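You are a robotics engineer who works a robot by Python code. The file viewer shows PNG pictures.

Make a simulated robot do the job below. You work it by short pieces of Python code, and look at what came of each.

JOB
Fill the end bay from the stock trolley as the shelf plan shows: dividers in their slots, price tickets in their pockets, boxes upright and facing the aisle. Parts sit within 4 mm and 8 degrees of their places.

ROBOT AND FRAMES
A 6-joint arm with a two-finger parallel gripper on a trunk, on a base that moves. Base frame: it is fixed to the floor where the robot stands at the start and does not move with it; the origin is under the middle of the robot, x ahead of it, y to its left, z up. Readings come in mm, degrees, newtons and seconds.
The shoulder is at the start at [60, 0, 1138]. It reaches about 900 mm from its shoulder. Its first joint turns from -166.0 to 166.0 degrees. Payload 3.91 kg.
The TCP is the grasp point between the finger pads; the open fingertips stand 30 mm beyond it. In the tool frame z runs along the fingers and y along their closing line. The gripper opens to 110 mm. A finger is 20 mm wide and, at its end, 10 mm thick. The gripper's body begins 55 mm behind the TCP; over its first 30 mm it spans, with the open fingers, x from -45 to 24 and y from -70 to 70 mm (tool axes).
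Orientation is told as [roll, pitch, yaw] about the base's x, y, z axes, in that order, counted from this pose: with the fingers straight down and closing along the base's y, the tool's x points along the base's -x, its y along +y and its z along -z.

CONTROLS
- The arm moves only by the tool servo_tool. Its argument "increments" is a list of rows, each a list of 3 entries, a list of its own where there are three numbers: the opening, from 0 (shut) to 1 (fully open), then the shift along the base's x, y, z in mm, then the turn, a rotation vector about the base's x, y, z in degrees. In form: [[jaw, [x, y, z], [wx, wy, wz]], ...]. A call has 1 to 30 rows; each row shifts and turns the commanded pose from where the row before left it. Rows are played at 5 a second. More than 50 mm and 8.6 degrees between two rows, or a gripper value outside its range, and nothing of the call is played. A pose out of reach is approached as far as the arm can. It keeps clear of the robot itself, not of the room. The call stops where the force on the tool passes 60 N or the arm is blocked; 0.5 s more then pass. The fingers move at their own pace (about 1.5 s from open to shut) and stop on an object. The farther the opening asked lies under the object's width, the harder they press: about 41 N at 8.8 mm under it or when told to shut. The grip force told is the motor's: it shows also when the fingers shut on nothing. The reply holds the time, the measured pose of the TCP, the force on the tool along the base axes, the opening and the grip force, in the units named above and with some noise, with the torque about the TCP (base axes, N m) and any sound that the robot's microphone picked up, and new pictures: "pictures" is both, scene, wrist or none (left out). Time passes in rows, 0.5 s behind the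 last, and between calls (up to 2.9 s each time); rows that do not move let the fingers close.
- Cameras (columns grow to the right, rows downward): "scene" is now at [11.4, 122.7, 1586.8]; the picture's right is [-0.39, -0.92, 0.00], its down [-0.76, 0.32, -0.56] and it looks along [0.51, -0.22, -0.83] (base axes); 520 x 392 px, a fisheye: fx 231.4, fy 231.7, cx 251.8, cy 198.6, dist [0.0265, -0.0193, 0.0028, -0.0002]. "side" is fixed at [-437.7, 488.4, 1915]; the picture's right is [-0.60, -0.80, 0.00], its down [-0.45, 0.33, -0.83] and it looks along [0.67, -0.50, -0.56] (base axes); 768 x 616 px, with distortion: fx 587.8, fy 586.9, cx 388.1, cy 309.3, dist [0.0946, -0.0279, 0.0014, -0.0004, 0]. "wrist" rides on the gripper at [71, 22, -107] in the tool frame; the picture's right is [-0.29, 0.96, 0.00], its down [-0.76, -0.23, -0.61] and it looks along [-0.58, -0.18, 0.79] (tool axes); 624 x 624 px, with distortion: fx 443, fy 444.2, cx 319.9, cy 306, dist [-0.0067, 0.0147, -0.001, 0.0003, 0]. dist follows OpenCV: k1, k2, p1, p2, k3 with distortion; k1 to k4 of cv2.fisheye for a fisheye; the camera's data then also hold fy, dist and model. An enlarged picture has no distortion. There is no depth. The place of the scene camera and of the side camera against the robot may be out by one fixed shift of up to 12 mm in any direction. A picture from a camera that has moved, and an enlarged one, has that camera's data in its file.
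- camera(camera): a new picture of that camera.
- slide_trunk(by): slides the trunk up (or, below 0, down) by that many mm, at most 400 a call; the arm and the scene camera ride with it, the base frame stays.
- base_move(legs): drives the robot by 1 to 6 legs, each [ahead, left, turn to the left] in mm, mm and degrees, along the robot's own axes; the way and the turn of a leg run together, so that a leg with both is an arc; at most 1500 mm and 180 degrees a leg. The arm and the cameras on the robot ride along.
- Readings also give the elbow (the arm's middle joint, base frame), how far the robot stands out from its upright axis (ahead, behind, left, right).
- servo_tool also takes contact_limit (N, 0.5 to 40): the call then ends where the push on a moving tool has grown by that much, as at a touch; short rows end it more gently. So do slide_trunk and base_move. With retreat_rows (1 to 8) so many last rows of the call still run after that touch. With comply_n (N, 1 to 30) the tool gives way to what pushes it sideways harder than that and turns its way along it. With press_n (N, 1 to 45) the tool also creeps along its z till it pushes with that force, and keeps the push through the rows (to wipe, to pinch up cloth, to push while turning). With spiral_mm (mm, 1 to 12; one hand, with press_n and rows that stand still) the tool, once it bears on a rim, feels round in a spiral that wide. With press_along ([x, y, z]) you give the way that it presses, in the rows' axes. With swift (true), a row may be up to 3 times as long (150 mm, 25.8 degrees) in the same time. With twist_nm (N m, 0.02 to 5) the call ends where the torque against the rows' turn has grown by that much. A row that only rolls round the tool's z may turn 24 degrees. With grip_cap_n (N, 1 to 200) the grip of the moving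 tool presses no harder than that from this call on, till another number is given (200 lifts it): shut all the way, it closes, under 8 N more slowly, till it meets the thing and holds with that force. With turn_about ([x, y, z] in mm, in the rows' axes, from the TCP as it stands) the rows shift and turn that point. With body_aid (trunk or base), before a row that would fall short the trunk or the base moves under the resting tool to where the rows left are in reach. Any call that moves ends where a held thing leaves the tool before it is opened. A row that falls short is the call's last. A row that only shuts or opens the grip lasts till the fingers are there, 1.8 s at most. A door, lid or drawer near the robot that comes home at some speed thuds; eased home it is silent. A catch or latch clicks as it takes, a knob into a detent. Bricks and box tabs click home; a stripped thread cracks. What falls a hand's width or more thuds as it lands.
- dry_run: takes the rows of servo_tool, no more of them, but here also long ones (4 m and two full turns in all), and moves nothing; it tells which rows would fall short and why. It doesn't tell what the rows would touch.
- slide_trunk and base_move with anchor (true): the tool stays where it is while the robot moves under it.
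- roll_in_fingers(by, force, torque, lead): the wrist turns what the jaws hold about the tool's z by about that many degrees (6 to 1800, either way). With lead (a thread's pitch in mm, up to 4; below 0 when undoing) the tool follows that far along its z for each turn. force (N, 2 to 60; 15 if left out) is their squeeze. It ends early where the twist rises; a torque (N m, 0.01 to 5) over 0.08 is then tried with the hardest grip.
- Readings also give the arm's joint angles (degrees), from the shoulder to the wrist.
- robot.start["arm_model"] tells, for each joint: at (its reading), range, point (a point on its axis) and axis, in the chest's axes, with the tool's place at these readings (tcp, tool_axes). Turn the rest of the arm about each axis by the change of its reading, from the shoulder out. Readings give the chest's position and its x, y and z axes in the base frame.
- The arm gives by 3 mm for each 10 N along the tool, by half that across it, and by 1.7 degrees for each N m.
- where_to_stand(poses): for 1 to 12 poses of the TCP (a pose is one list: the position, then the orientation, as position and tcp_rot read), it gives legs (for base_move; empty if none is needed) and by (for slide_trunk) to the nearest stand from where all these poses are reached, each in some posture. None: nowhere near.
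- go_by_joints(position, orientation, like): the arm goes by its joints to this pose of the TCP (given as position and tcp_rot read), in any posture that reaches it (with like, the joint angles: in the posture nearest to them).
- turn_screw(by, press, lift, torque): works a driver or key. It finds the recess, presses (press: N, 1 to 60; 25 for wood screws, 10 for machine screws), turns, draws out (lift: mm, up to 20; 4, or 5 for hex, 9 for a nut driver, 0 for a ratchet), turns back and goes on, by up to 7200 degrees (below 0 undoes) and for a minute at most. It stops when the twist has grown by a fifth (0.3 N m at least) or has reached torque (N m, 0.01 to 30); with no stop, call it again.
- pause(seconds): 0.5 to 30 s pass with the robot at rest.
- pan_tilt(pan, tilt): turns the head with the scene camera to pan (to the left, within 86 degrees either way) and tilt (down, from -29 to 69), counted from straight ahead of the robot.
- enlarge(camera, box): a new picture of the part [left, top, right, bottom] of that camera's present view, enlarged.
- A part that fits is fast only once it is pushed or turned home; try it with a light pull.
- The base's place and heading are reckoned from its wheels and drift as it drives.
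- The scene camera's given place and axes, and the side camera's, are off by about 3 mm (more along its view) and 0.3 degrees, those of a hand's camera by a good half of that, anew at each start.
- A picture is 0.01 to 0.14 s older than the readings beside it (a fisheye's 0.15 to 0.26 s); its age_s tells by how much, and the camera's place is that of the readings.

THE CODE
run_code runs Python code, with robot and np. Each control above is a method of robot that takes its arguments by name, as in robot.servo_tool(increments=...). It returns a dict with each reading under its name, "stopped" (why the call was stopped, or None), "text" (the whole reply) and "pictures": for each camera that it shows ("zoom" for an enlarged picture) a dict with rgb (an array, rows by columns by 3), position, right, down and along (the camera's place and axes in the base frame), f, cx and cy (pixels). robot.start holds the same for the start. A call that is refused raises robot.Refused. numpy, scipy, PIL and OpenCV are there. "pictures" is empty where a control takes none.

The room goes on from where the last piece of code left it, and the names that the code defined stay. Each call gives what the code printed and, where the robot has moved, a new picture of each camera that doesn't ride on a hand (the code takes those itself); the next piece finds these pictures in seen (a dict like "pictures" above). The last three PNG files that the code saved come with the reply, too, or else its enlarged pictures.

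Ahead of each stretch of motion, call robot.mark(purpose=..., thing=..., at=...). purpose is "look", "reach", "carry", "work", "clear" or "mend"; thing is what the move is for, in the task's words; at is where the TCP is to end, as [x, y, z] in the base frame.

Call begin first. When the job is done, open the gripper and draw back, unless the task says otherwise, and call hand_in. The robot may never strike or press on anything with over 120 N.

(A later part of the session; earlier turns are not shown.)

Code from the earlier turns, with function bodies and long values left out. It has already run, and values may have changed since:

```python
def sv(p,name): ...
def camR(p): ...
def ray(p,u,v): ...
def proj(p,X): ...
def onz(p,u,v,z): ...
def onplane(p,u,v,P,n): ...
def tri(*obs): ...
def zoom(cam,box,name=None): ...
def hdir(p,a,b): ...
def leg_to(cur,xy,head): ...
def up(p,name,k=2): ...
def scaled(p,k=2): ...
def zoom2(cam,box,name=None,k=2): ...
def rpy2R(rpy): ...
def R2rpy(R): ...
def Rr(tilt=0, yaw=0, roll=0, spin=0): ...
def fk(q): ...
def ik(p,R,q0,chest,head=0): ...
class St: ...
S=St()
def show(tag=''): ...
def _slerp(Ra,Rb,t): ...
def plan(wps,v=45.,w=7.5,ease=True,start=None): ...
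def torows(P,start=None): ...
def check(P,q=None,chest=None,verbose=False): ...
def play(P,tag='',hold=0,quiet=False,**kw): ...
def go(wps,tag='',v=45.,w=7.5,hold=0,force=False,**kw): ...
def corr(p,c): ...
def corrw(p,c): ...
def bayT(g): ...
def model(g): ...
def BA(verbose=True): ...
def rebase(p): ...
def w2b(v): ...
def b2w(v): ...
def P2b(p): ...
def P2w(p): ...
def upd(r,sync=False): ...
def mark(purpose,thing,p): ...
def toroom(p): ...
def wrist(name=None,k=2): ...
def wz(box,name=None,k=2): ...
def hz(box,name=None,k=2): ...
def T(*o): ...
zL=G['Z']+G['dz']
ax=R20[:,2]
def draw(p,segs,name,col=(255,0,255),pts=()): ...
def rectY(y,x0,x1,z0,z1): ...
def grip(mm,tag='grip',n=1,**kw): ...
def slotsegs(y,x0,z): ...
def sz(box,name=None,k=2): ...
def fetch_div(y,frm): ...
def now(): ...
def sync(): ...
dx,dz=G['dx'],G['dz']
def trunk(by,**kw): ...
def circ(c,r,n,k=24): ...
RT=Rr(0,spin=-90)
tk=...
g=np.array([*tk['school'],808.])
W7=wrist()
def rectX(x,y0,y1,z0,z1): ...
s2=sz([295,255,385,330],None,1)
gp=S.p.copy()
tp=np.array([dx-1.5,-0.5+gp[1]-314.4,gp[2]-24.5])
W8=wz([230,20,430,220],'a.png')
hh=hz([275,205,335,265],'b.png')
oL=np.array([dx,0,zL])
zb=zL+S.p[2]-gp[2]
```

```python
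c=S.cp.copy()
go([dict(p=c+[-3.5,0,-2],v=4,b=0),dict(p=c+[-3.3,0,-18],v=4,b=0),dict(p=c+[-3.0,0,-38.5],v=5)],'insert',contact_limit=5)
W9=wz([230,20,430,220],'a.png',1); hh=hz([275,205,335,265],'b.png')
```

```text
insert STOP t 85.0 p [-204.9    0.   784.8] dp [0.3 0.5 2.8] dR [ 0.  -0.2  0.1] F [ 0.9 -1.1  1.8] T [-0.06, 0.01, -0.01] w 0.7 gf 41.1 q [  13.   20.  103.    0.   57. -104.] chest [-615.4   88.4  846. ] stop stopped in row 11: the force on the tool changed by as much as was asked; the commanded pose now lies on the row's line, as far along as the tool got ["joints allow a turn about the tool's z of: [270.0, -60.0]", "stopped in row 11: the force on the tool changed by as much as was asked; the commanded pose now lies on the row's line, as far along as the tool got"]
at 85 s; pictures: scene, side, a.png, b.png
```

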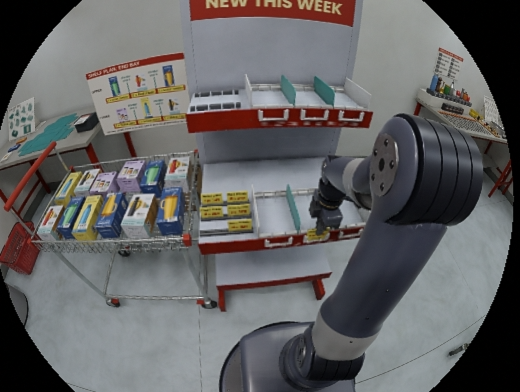

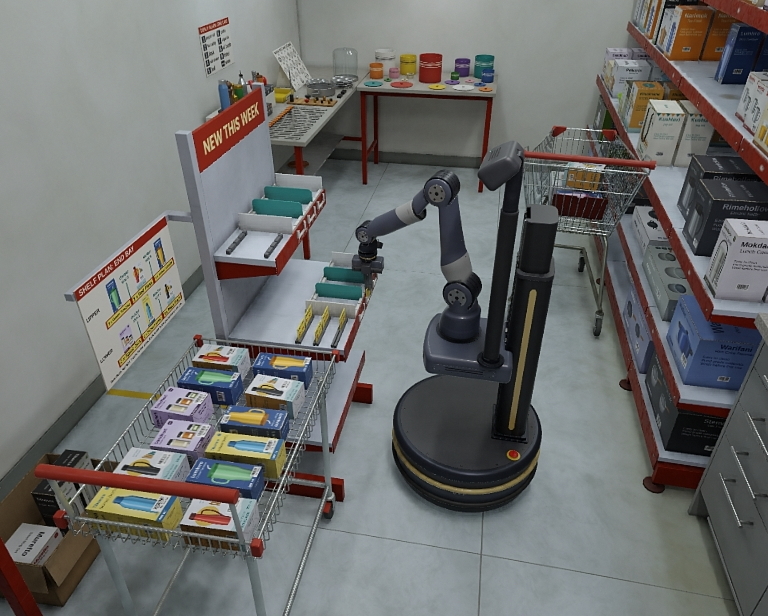

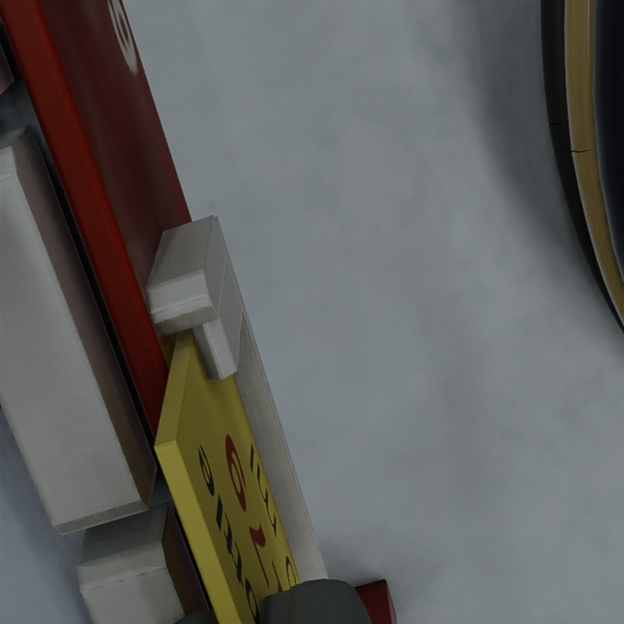

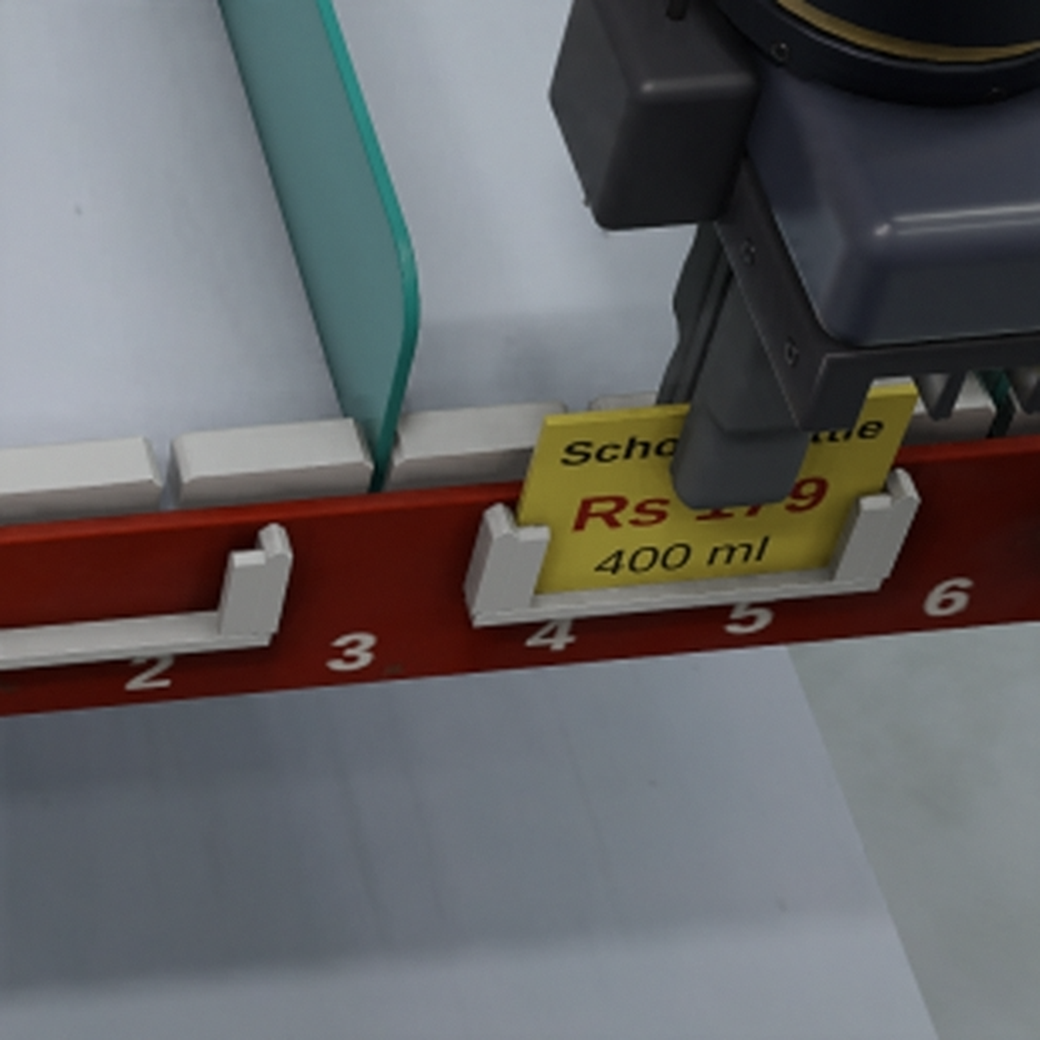

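```python
def pick_ticket(n,label,pre,tilt=0,lim=None):
    R=Rr(tilt,spin=-90); a=R[:,2]
    g=np.array([tk[n][0],tk[n][1],737.])-a*71+[-0.3,0.5,0]
    mark('reach',label+' price ticket',g)
    if lim is None: go(pre+[dict(p=g-a*48,R=R,b=14,jaw=16,v=35),dict(p=g,v=14)],'down')
    else:
        go(pre+[dict(p=g-a*30+[-18,0,0],R=R,jaw=16,v=35)],'pre')
        go([dict(p=g-a*24,b=4,v=5),dict(p=g,v=5)],'down',contact_limit=lim)
    assert np.linalg.norm(S.F)<4 and not S.r['stopped']
    grip(0); return S.p.copy(),a
mark('clear','School Bottle price ticket',[-205,0,850])
grip(14,'open')
gp,a=pick_ticket('black','Black Flask',[dict(p=S.cp+[0,0,68],v=25,b=25)])
tp=np.array([dx-5.5,-120+gp[1]-314.4,gp[2]-23.5])
mark('carry','Black Flask price ticket to the lower right pocket',tp)
go([dict(p=S.cp+[0,0,15],v=12,b=3),dict(p=S.cp+[0,0,50],v=25,b=20),dict(p=[dx-35,300,gp[2]+55],b=45),dict(p=[dx-35,tp[1]+20,gp[2]+50],b=25),dict(p=tp+[0,0,37],v=15)],'hover',hold=1)
W8=wz([230,20,430,220],'a.png')
```

```text
open t 85.6 p [-204.9   -0.6  785.6] dp [ 0.  -0.6  0.8] dR [0. 0. 0.] F [0.7 0.1 0.1] T [0.01, 0.04, 0.01] w 13.7 gf 0.0 q [  13.   20.  103.    0.   57. -104.] chest [-615.3   88.3  846.1] stop None ['mean force: [0.19, -0.04, 0.23]', "joints allow a turn about the tool's z of: [270.0, -60.0]"]
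down t 89.5 p [-99.2 314.7 807.3] dp [ 2.4 -0.2 -0.7] dR [0.4 0.2 0.1] F [0.6 0.6 0.4] T [0.01, -0.01, 0.02] w 15.6 gf 0.0 q [-27.  38.  71.   0.  71. -64.] chest [-615.    89.   846.1] stop None ["joints allow a turn about the tool's z of: [230.0, -100.0]"]
grip t 90.1 p [-100.7  313.9  808.3] dp [ 0.9 -1.   0.3] dR [ 0.3  0.2 -0. ] F [-2.1 -0.   0.2] T [-0.02, 0.09, -0.05] w 0.6 gf 41.0 q [-27.  38.  71.   0.  71. -64.] chest [-615.1   89.   846.1] stop None ['mean force: [-0.14, -0.46, 0.15]', "joints allow a turn about the tool's z of: [230.0, -100.0]"]
hover t 94.5 p [-204.1 -123.4  823.6] dp [ 0.6 -2.9  1.8] dR [0.3 0.  0.1] F [ 0.2 -0.4  0.5] T [-0.01, -0.01, -0.01] w 0.7 gf 41.3 q [  30.   23.   91.    0.   66. -121.] chest [-615.2   88.1  846.1] stop None ["joints allow a turn about the tool's z of: [290.0, -50.0]"]
at 95 s; pictures: scene, side, a.png
```

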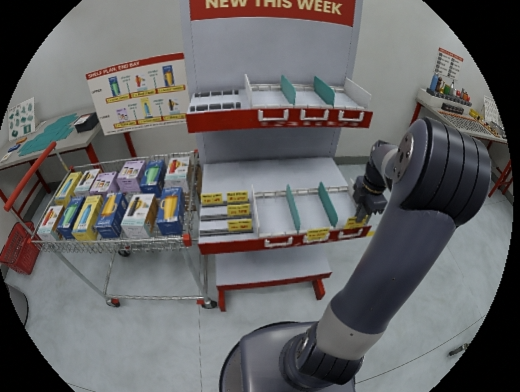

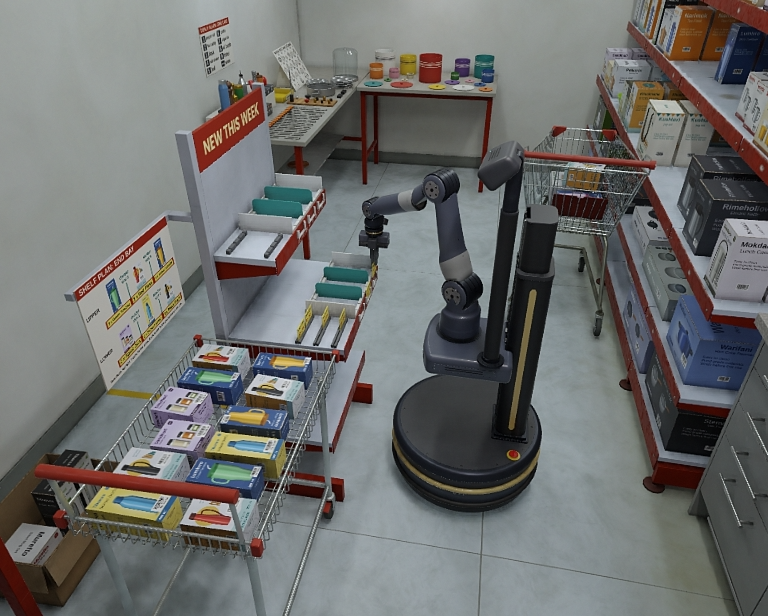

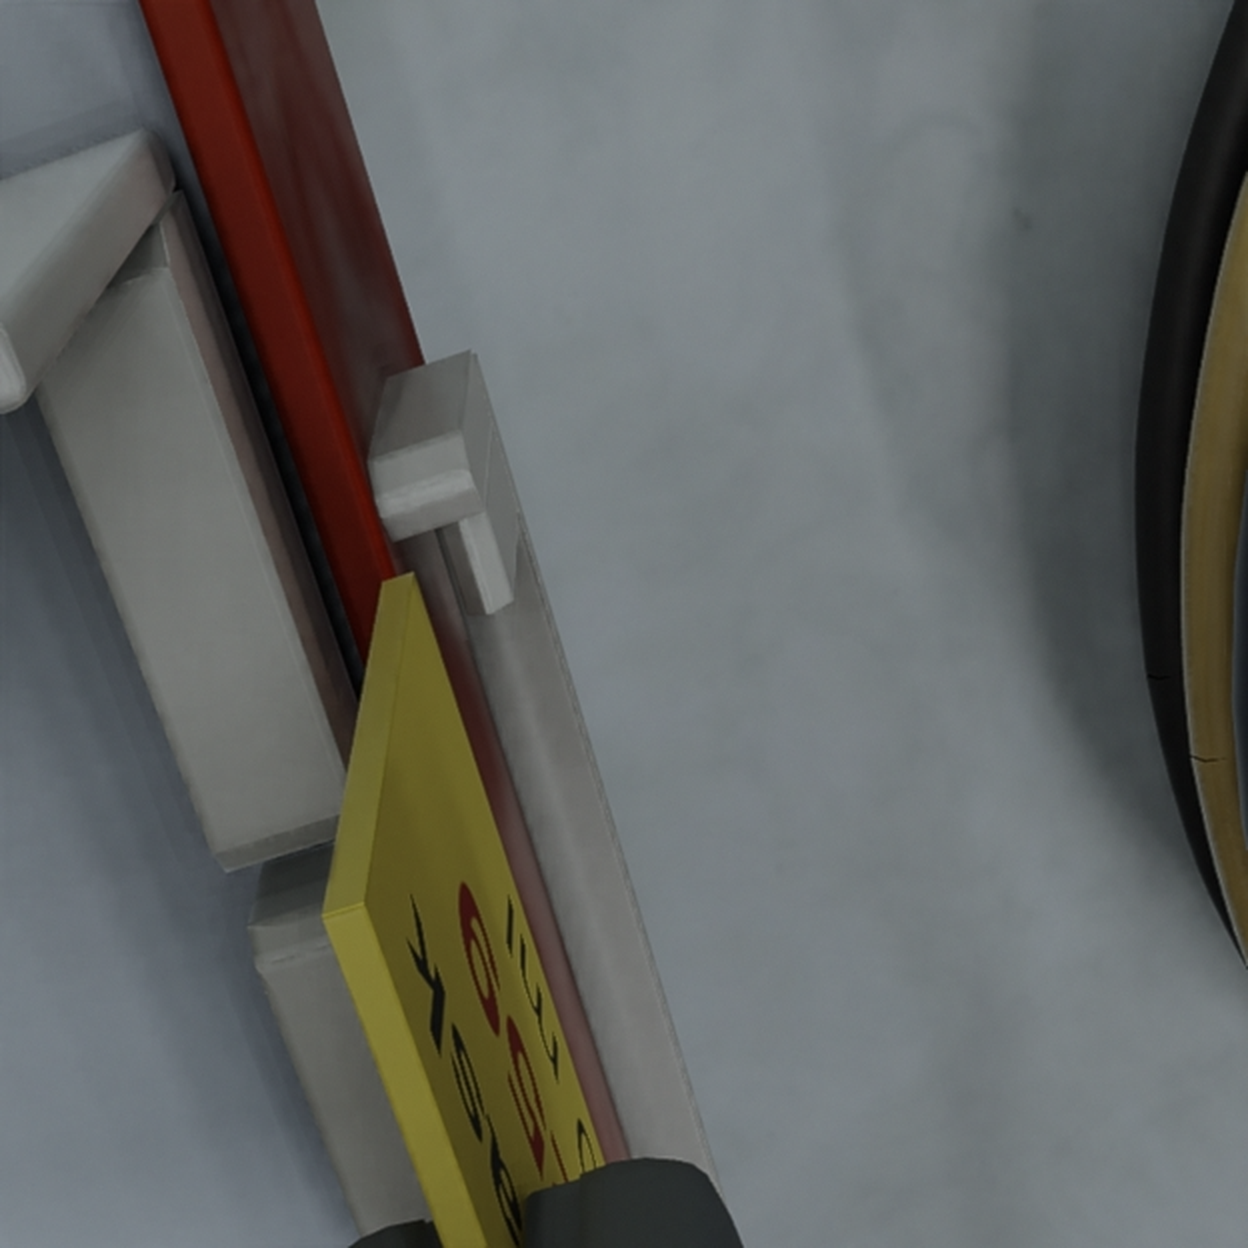

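```python
def ticket_trim(W,corner,lip,shoulder_fascia,z0,zb):
    t=onz(W,*corner,zb); l=onz(W,*lip,z0-1); s=onz(W,*shoulder_fascia,z0-1)
    d1=np.array([l[0]+3.1-t[0],l[1]-4.9-t[1]]); d2=np.array([s[0]-3.2-t[0],s[1]+1.0-t[1]])
    print('ticket',t,'lip',l,'sh',s,d1,d2); return (d1+d2)/2
def ticket_insert(d,h):
    c=S.cp.copy(); d=np.r_[d,0]
    return go([dict(p=c+d+[0,0,-max(2,h-10)],v=4,b=0),dict(p=c+d+[0.2,0,-h-7],v=4,b=0),dict(p=c+d+[0.5,0,-h-27],v=5)],'insert',contact_limit=5)
h=S.p[2]-gp[2]
d=ticket_trim(W8,(413,572),(514,602),(393,541),zL,zL+h)
ticket_insert(d,h)
W9=wz([230,20,430,220],'a.png',1); print('depth',S.p[2]-gp[2])
```

```text
ticket [-205.5 -156.1  753.4] lip [-209.3 -148.7  737.1] sh [-202.9 -154.5  737.1] [-0.7  2.5] [-0.6  2.5]
insert STOP t 96.1 p [-203.5 -119.1  813.6] dp [ 1.3 -1.1 34.1] dR [ 0.4 -0.  -0. ] F [-0.5  0.2  1.5] T [0.04, 0.01, -0.04] w 0.7 gf 41.2 q [  30.   24.   92.    0.   64. -121.] chest [-615.3   88.2  846.1] stop stopped in row 5: the force on the tool changed by as much as was asked; the commanded pose now lies on the row's line, as far along as the tool got ["joints allow a turn about the tool's z of: [290.0, -50.0]", "stopped in row 5: the force on the tool changed by as much as was asked; the commanded pose now lies on the row's line, as far along as the tool got"]
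depth 5.300000000000068
at 96 s; pictures: scene, side, a.png
```

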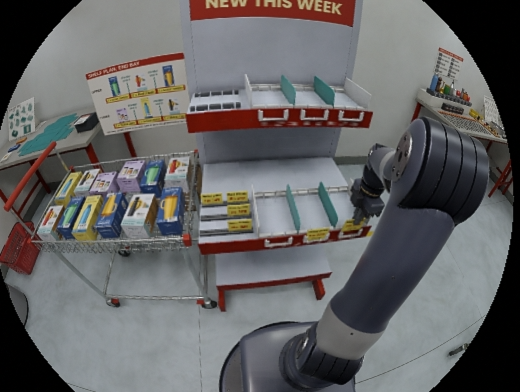

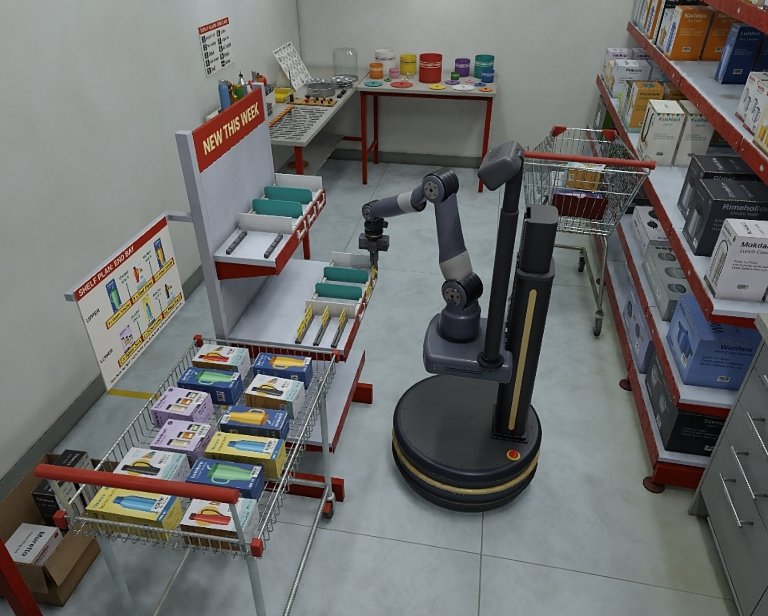

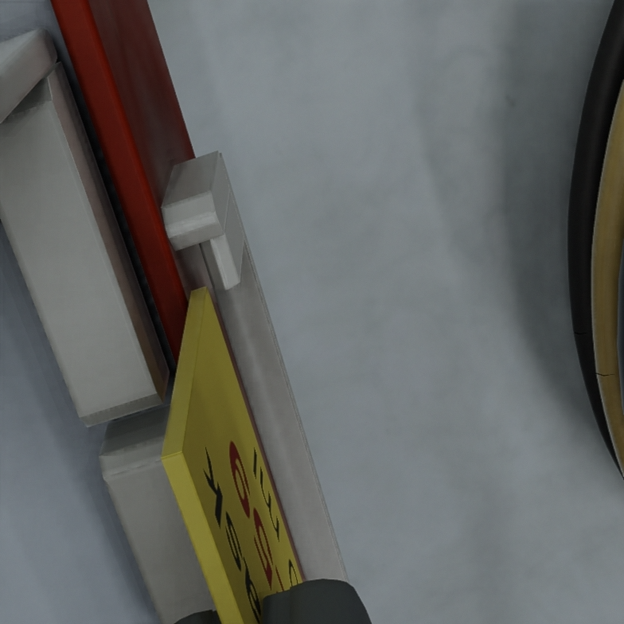

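```python
W8=wz([230,20,430,220],'a.png'); h=S.p[2]-gp[2]
d=ticket_trim(W8,(412,573),(479,565),(353,502),zL,zL+h)
hh=hz([330,205,385,255],'b.png')
```

```text
ticket [-205.  -151.4  743.4] lip [-208.3 -149.2  737.1] sh [-202.1 -154.9  737.1] [-0.3 -2.7] [-0.3 -2.5]
at 96 s; pictures: a.png, b.png
```

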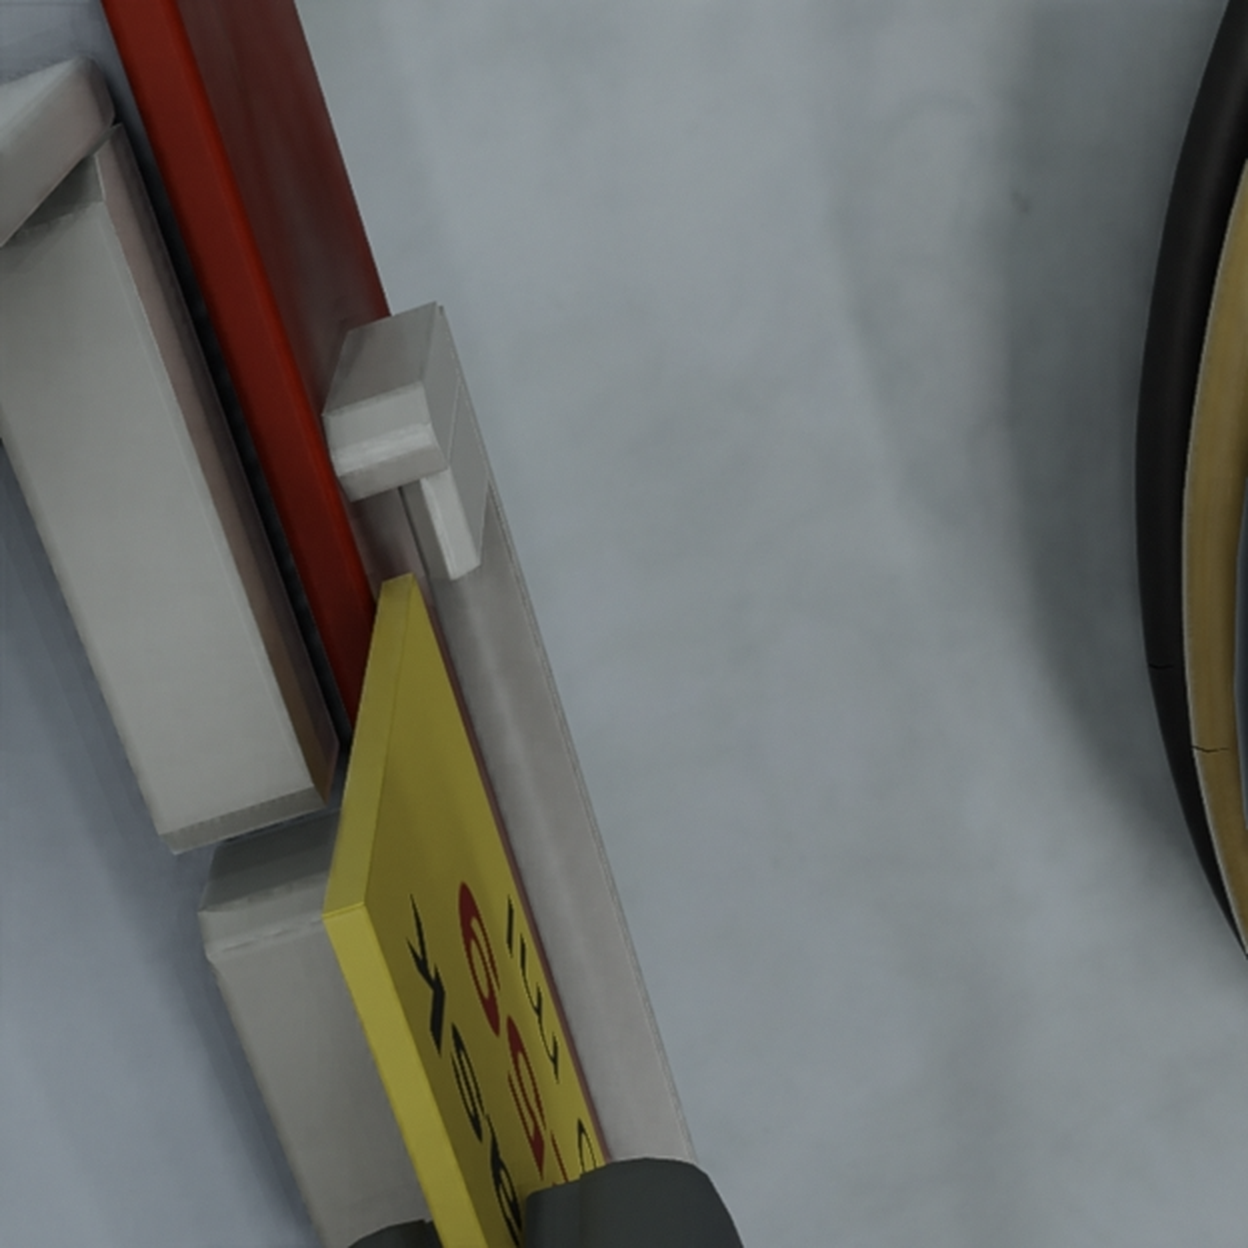

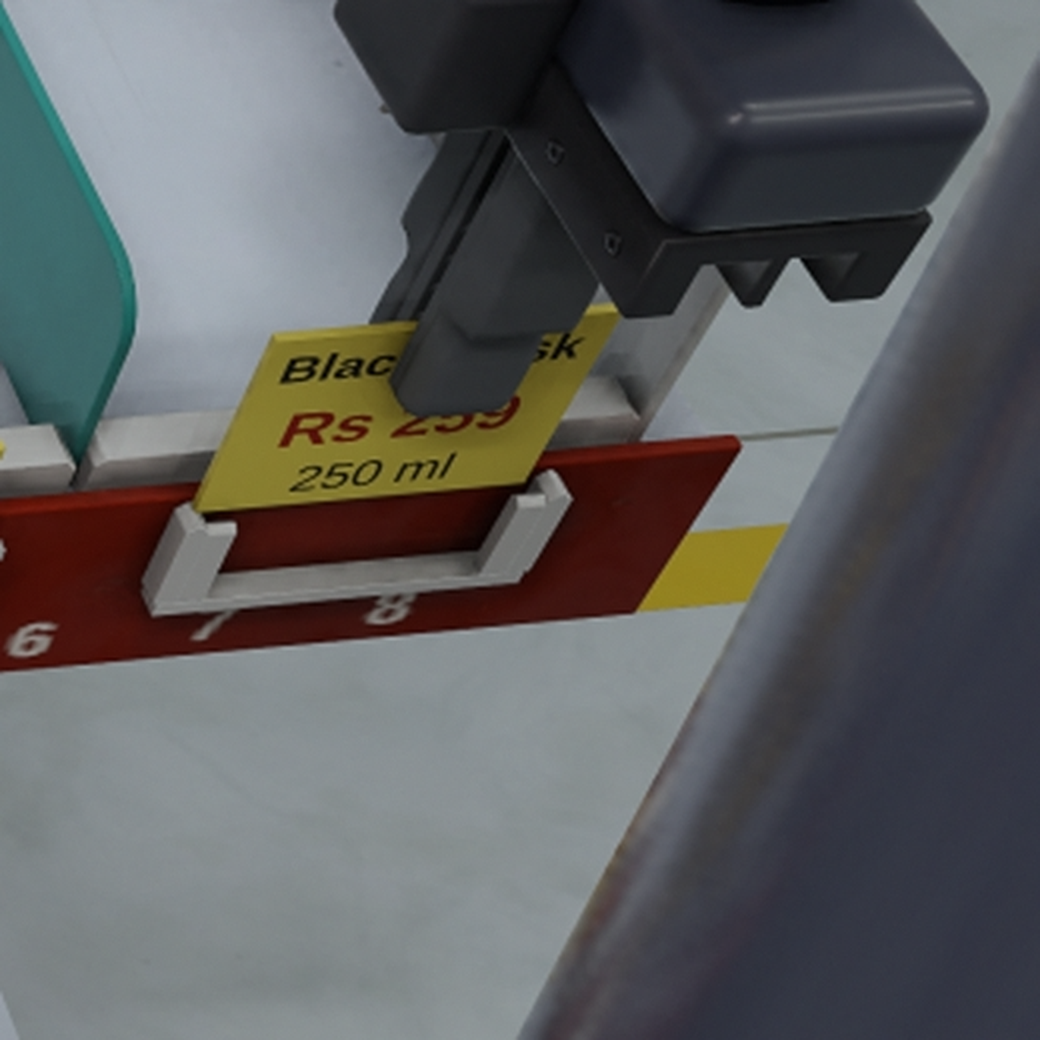

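```python
mark('carry','Black Flask price ticket to the lower right pocket',[-204,-121.5,785])
S.cp=np.array([-205.2,-118.0,813.0])
go([dict(p=[-205.2,-121.2,813.3],v=4,b=0),dict(p=[-205,-121.2,800],v=4,b=0),dict(p=[-204.8,-121.2,781],v=5)],'insert',contact_limit=6)
W9=wz([230,20,430,220],'a.png',1); print('depth',S.p[2]-gp[2])
```

```text
insert STOP t 98.4 p [-204.  -123.3  785.8] dp [ 0.8 -2.1  4.8] dR [0.  0.  0.1] F [-1.3  1.   1.5] T [0.08, 0.05, 0.01] w 0.7 gf 40.5 q [  30.   26.   94.    0.   60. -121.] chest [-615.3   88.2  846.1] stop stopped in row 9: the force on the tool changed by as much as was asked; the commanded pose now lies on the row's line, as far along as the tool got ["joints allow a turn about the tool's z of: [290.0, -50.0]", "stopped in row 9: the force on the tool changed by as much as was asked; the commanded pose now lies on the row's line, as far along as the tool got"]
depth -22.5
at 98 s; pictures: scene, side, a.png
```

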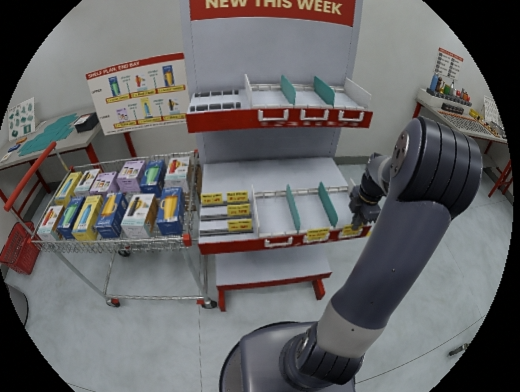

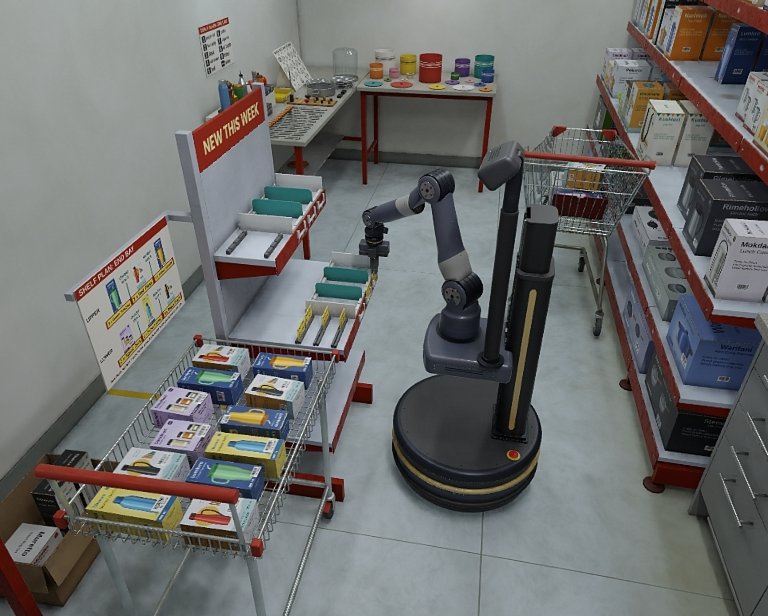

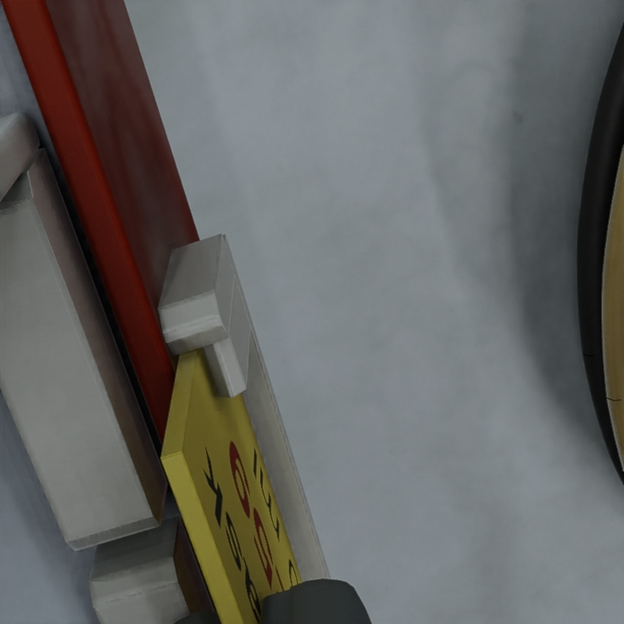

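```python
S.cp=np.array([-204.2,-122.5,785.5])
mark('clear','Black Flask price ticket',[-205,-122,850])
grip(14,'open')
gp,a=pick_ticket('spice','Spice Jars',[dict(p=S.cp+[0,0,68],v=25,b=25),dict(p=[-150,290,855],b=50)],tilt=4,lim=6)
s1=sz([255,235,345,345],'b.png',1)
```

```text
open t 99.0 p [-204.9 -123.   786.2] dp [-0.7 -0.5  0.7] dR [0. 0. 0.] F [-0.1 -0.  -0.5] T [0.0, 0.0, 0.03] w 13.5 gf 0.1 q [  30.   26.   94.    0.   60. -121.] chest [-615.2   88.1  846.1] stop None ['mean force: [0.13, 0.02, 0.57]', "joints allow a turn about the tool's z of: [290.0, -50.0]"]
pre t 103.2 p [-67.6 316.1 840.6] dp [-0.5  1.2  2.8] dR [-0.3  0.2 -0.2] F [ 0.  0. -1.] T [0.04, 0.03, 0.02] w 15.6 gf 0.0 q [-27.  39.  64.  -2.  74. -64.] chest [-615.    89.   846.1] stop None ["joints allow a turn about the tool's z of: [230.0, -100.0]"]
down t 105.7 p [-46.6 314.6 809.3] dp [ 0.4 -0.3  1.5] dR [-0.3  0.2 -0.2] F [-0.1  0.4  0.7] T [0.01, 0.01, -0.01] w 15.6 gf 0.2 q [-26.  43.  62.  -2.  71. -65.] chest [-616.    88.3  844.7] stop None ["joints allow a turn about the tool's z of: [230.0, -100.0]"]
grip t 106.2 p [-47.  312.9 810.5] dp [-0.1 -2.   2.7] dR [-0.5  0.1 -0. ] F [0.3 0.3 0.7] T [-0.01, -0.04, -0.02] w 0.9 gf 40.7 q [-26.  43.  62.  -2.  72. -65.] chest [-616.    88.3  844.7] stop None ['mean force: [0.16, -0.08, 0.04]', "joints allow a turn about the tool's z of: [230.0, -100.0]"]
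at 106 s; pictures: scene, side, b.png
```

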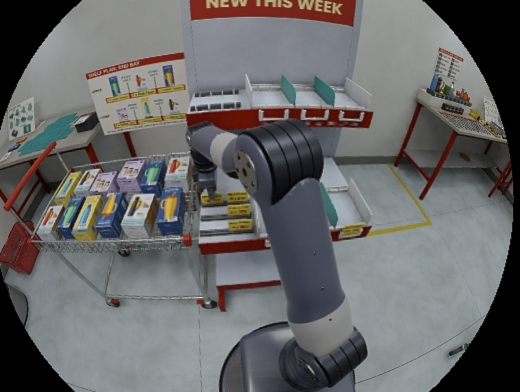

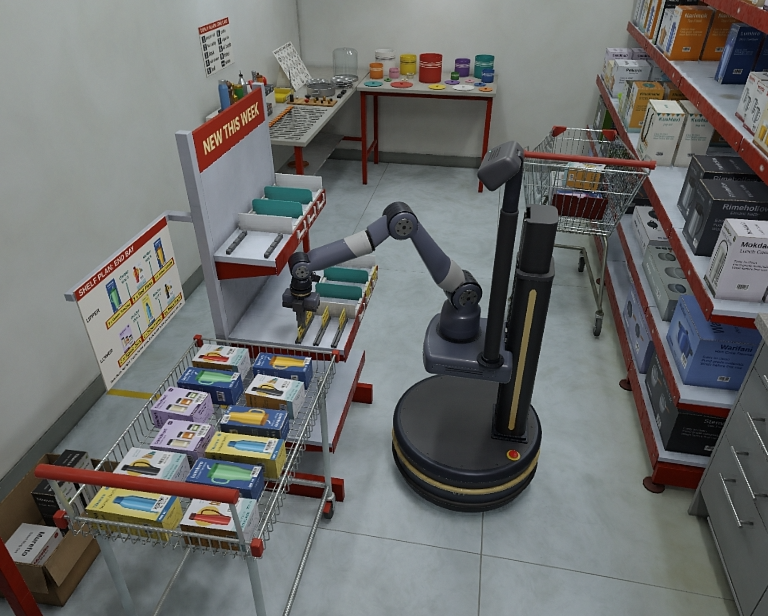

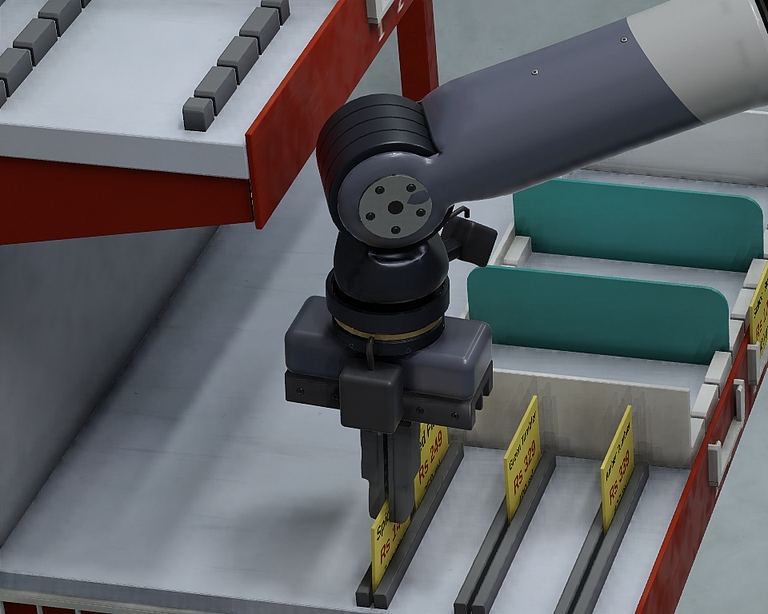

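```python
tp=np.array([dx-5.3,120+gp[1]-314.4,gp[2]-23.5])
mark('carry','Spice Jars price ticket to the lower left pocket',tp)
S.cp=S.cp+[0,-0.5,1.5]
go([dict(p=S.cp-a*15,v=12,b=3),dict(p=S.cp-a*36+[-6,0,0],v=20,b=14),dict(p=[dx-35,305,gp[2]+50],R=RT,b=45),dict(p=[dx-35,tp[1]+20,gp[2]+50],b=25),dict(p=tp+[0,0,37],v=15)],'hover',hold=1)
W8=wz([230,20,430,220],'a.png')
```

```text
hover t 110.0 p [-203.8  119.6  823. ] dp [ 0.7  1.1 -1. ] dR [-0.2 -0.1 -0.1] F [-0.5 -0.2 -0.2] T [0.01, -0.04, -0.01] w 0.8 gf 40.7 q [ -6.  15. 102.  -0.  63. -85.] chest [-614.8   89.2  845.5] stop None ["joints allow a turn about the tool's z of: [250.0, -80.0]"]
at 110 s; pictures: scene, side, a.png
```

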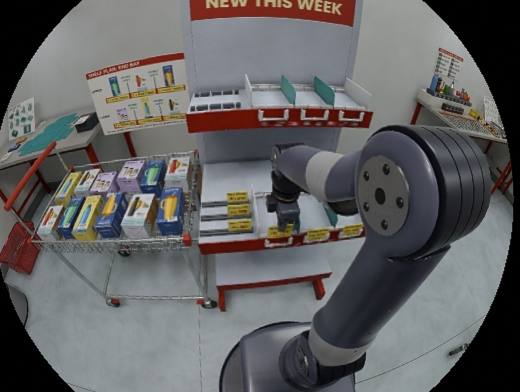

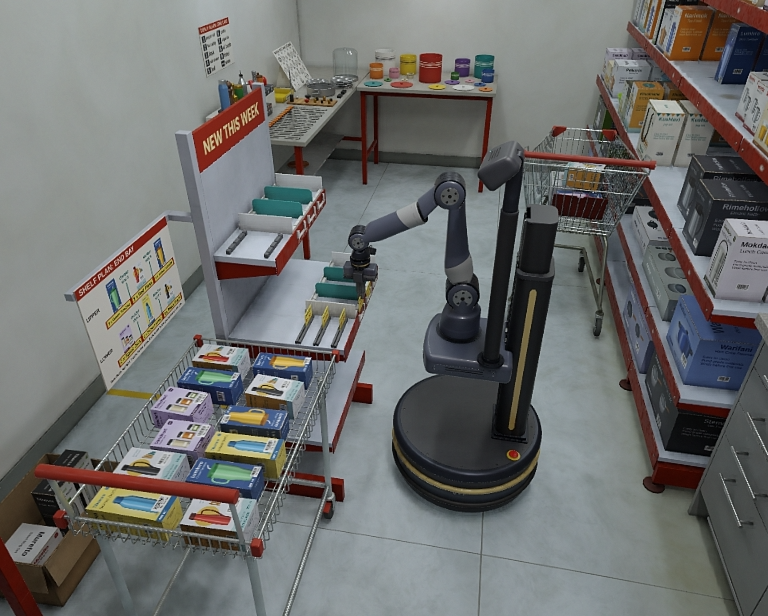

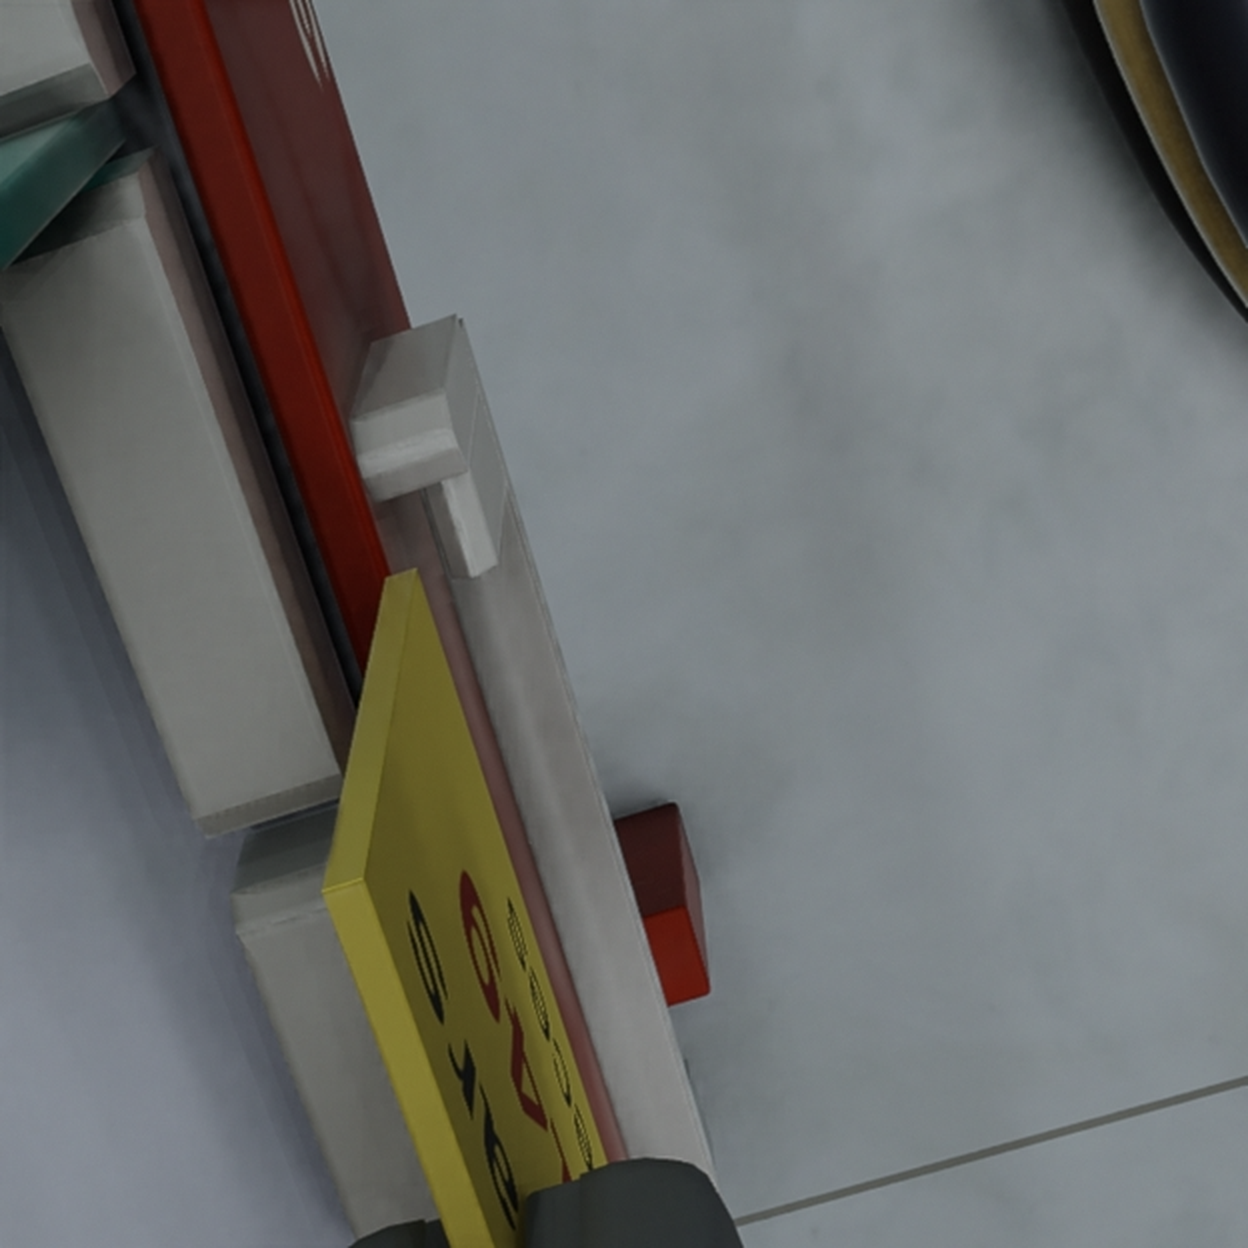

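```python
h=S.p[2]-gp[2]
d=ticket_trim(W8,(416,568),(497,564),(377,503),zL,zL+h)
ticket_insert(d,h); dep=S.p[2]-gp[2]; print('depth',dep)
assert dep<-21
mark('clear','Spice Jars price ticket',[-205,120,850])
grip(14,'open')
gp,a=pick_ticket('amber','Amber Tumbler',[dict(p=S.cp+[0,0,68],v=25,b=25)])
hh=hz([255,205,345,265],'b.png',1)
tp=np.array([-3.5,-120+gp[1]-231.0,gp[2]-23.5-dz])
mark('carry','Amber Tumbler price ticket to the upper right pocket',tp)
go([dict(p=S.cp+[0,0,15],v=12,b=3),dict(p=S.cp+[0,0,95],v=35,b=40),dict(p=[-120,-100,930],b=45)],'lift')
trunk(235); S.cp=S.p.copy()
go([dict(p=tp+[-25,5,55],b=20),dict(p=tp+[0,0,38],v=15)],'hover',hold=1)
W8=wz([230,20,430,220],'a.png')
```

```text
ticket [-204.8   86.4  750.6] lip [-208.3   90.6  737.1] sh [-202.    84.8  737.1] [-0.4 -0.7] [-0.5 -0.6]
insert STOP t 112.8 p [-205.1  118.5  788.4] dp [-0.7  0.6  3.9] dR [-0.3 -0.2 -0.1] F [ 2.5 -0.5  1.3] T [-0.06, -0.08, -0.01] w 0.8 gf 41.0 q [ -6.  18. 105.  -0.  57. -85.] chest [-614.8   89.2  845.4] stop stopped in row 10: the force on the tool changed by as much as was asked; the commanded pose now lies on the row's line, as far along as the tool got ["joints allow a turn about the tool's z of: [250.0, -80.0]", "stopped in row 10: the force on the tool changed by as much as was asked; the commanded pose now lies on the row's line, as far along as the tool got"]
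depth -22.100000000000023
open t 113.3 p [-205.7  117.1  788.8] dp [-0.6 -1.4  0.4] dR [-0.   0.   0.1] F [ 0.5  0.5 -0.1] T [-0.01, -0.04, 0.02] w 13.7 gf 0.0 q [ -6.  18. 105.  -0.  57. -85.] chest [-614.8   89.2  845.5] stop None ['mean force: [0.86, 0.19, 0.65]', "joints allow a turn about the tool's z of: [250.0, -80.0]"]
down t 115.6 p [-161.2  230.7  804.4] dp [ 0.2 -0.7 -3.6] dR [-0.2  0.3 -0.1] F [ 0.1 -0.2 -0.4] T [0.0, -0.03, -0.01] w 15.7 gf 0.0 q [-21.  26.  90.   0.  64. -70.] chest [-614.6   89.4  845.5] stop None ["joints allow a turn about the tool's z of: [240.0, -100.0]"]
grip t 116.2 p [-161.6  230.5  804.6] dp [-0.2 -0.9 -3.4] dR [ 0.3  0.3 -0. ] F [-0.5  0.8 -0.2] T [-0.02, 0.08, -0.01] w 0.8 gf 40.7 q [-21.  26.  90.   0.  64. -70.] chest [-614.8   89.4  845.5] stop None ['mean force: [-0.48, -0.56, 0.38]', "joints allow a turn about the tool's z of: [240.0, -100.0]"]
lift t 119.3 p [-119.1 -101.6  930.3] dp [ 0.9 -1.6  0.3] dR [ 0.   0.4 -0. ] F [-0.1 -0.4 -0.6] T [-0.04, -0.03, 0.0] w 0.5 gf 40.4 q [  23.   28.   65.   -0.   87. -114.] chest [-614.7   88.8  845.5] stop None ["joints allow a turn about the tool's z of: [280.0, -50.0]"]
trunk t 122.6 p [-119.5 -102.2 1164. ] dp [ 0.5 -2.2 -1. ] dR [ 0.   0.4 -0. ] F [ 0.2  0.8 -0.4] T [-0.02, -0.02, -0.01] w 0.5 gf 40.9 q [  22.   28.   66.   -0.   87. -113.] chest [-614.3   88.  1080.5] stop None []
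hover t 124.9 p [  -2.1 -121.4 1127.4] dp [ 1.4 -0.9 -0.6] dR [-0.1  0.1 -0.2] F [ 0.  -0.4 -0.3] T [-0.0, 0.03, 0.0] w 0.5 gf 40.7 q [  20.   48.   38.   -0.   93. -111.] chest [-614.    88.  1080.5] stop None ["joints allow a turn about the tool's z of: [280.0, -60.0]"]
at 125 s; pictures: scene, side, b.png, a.png
```

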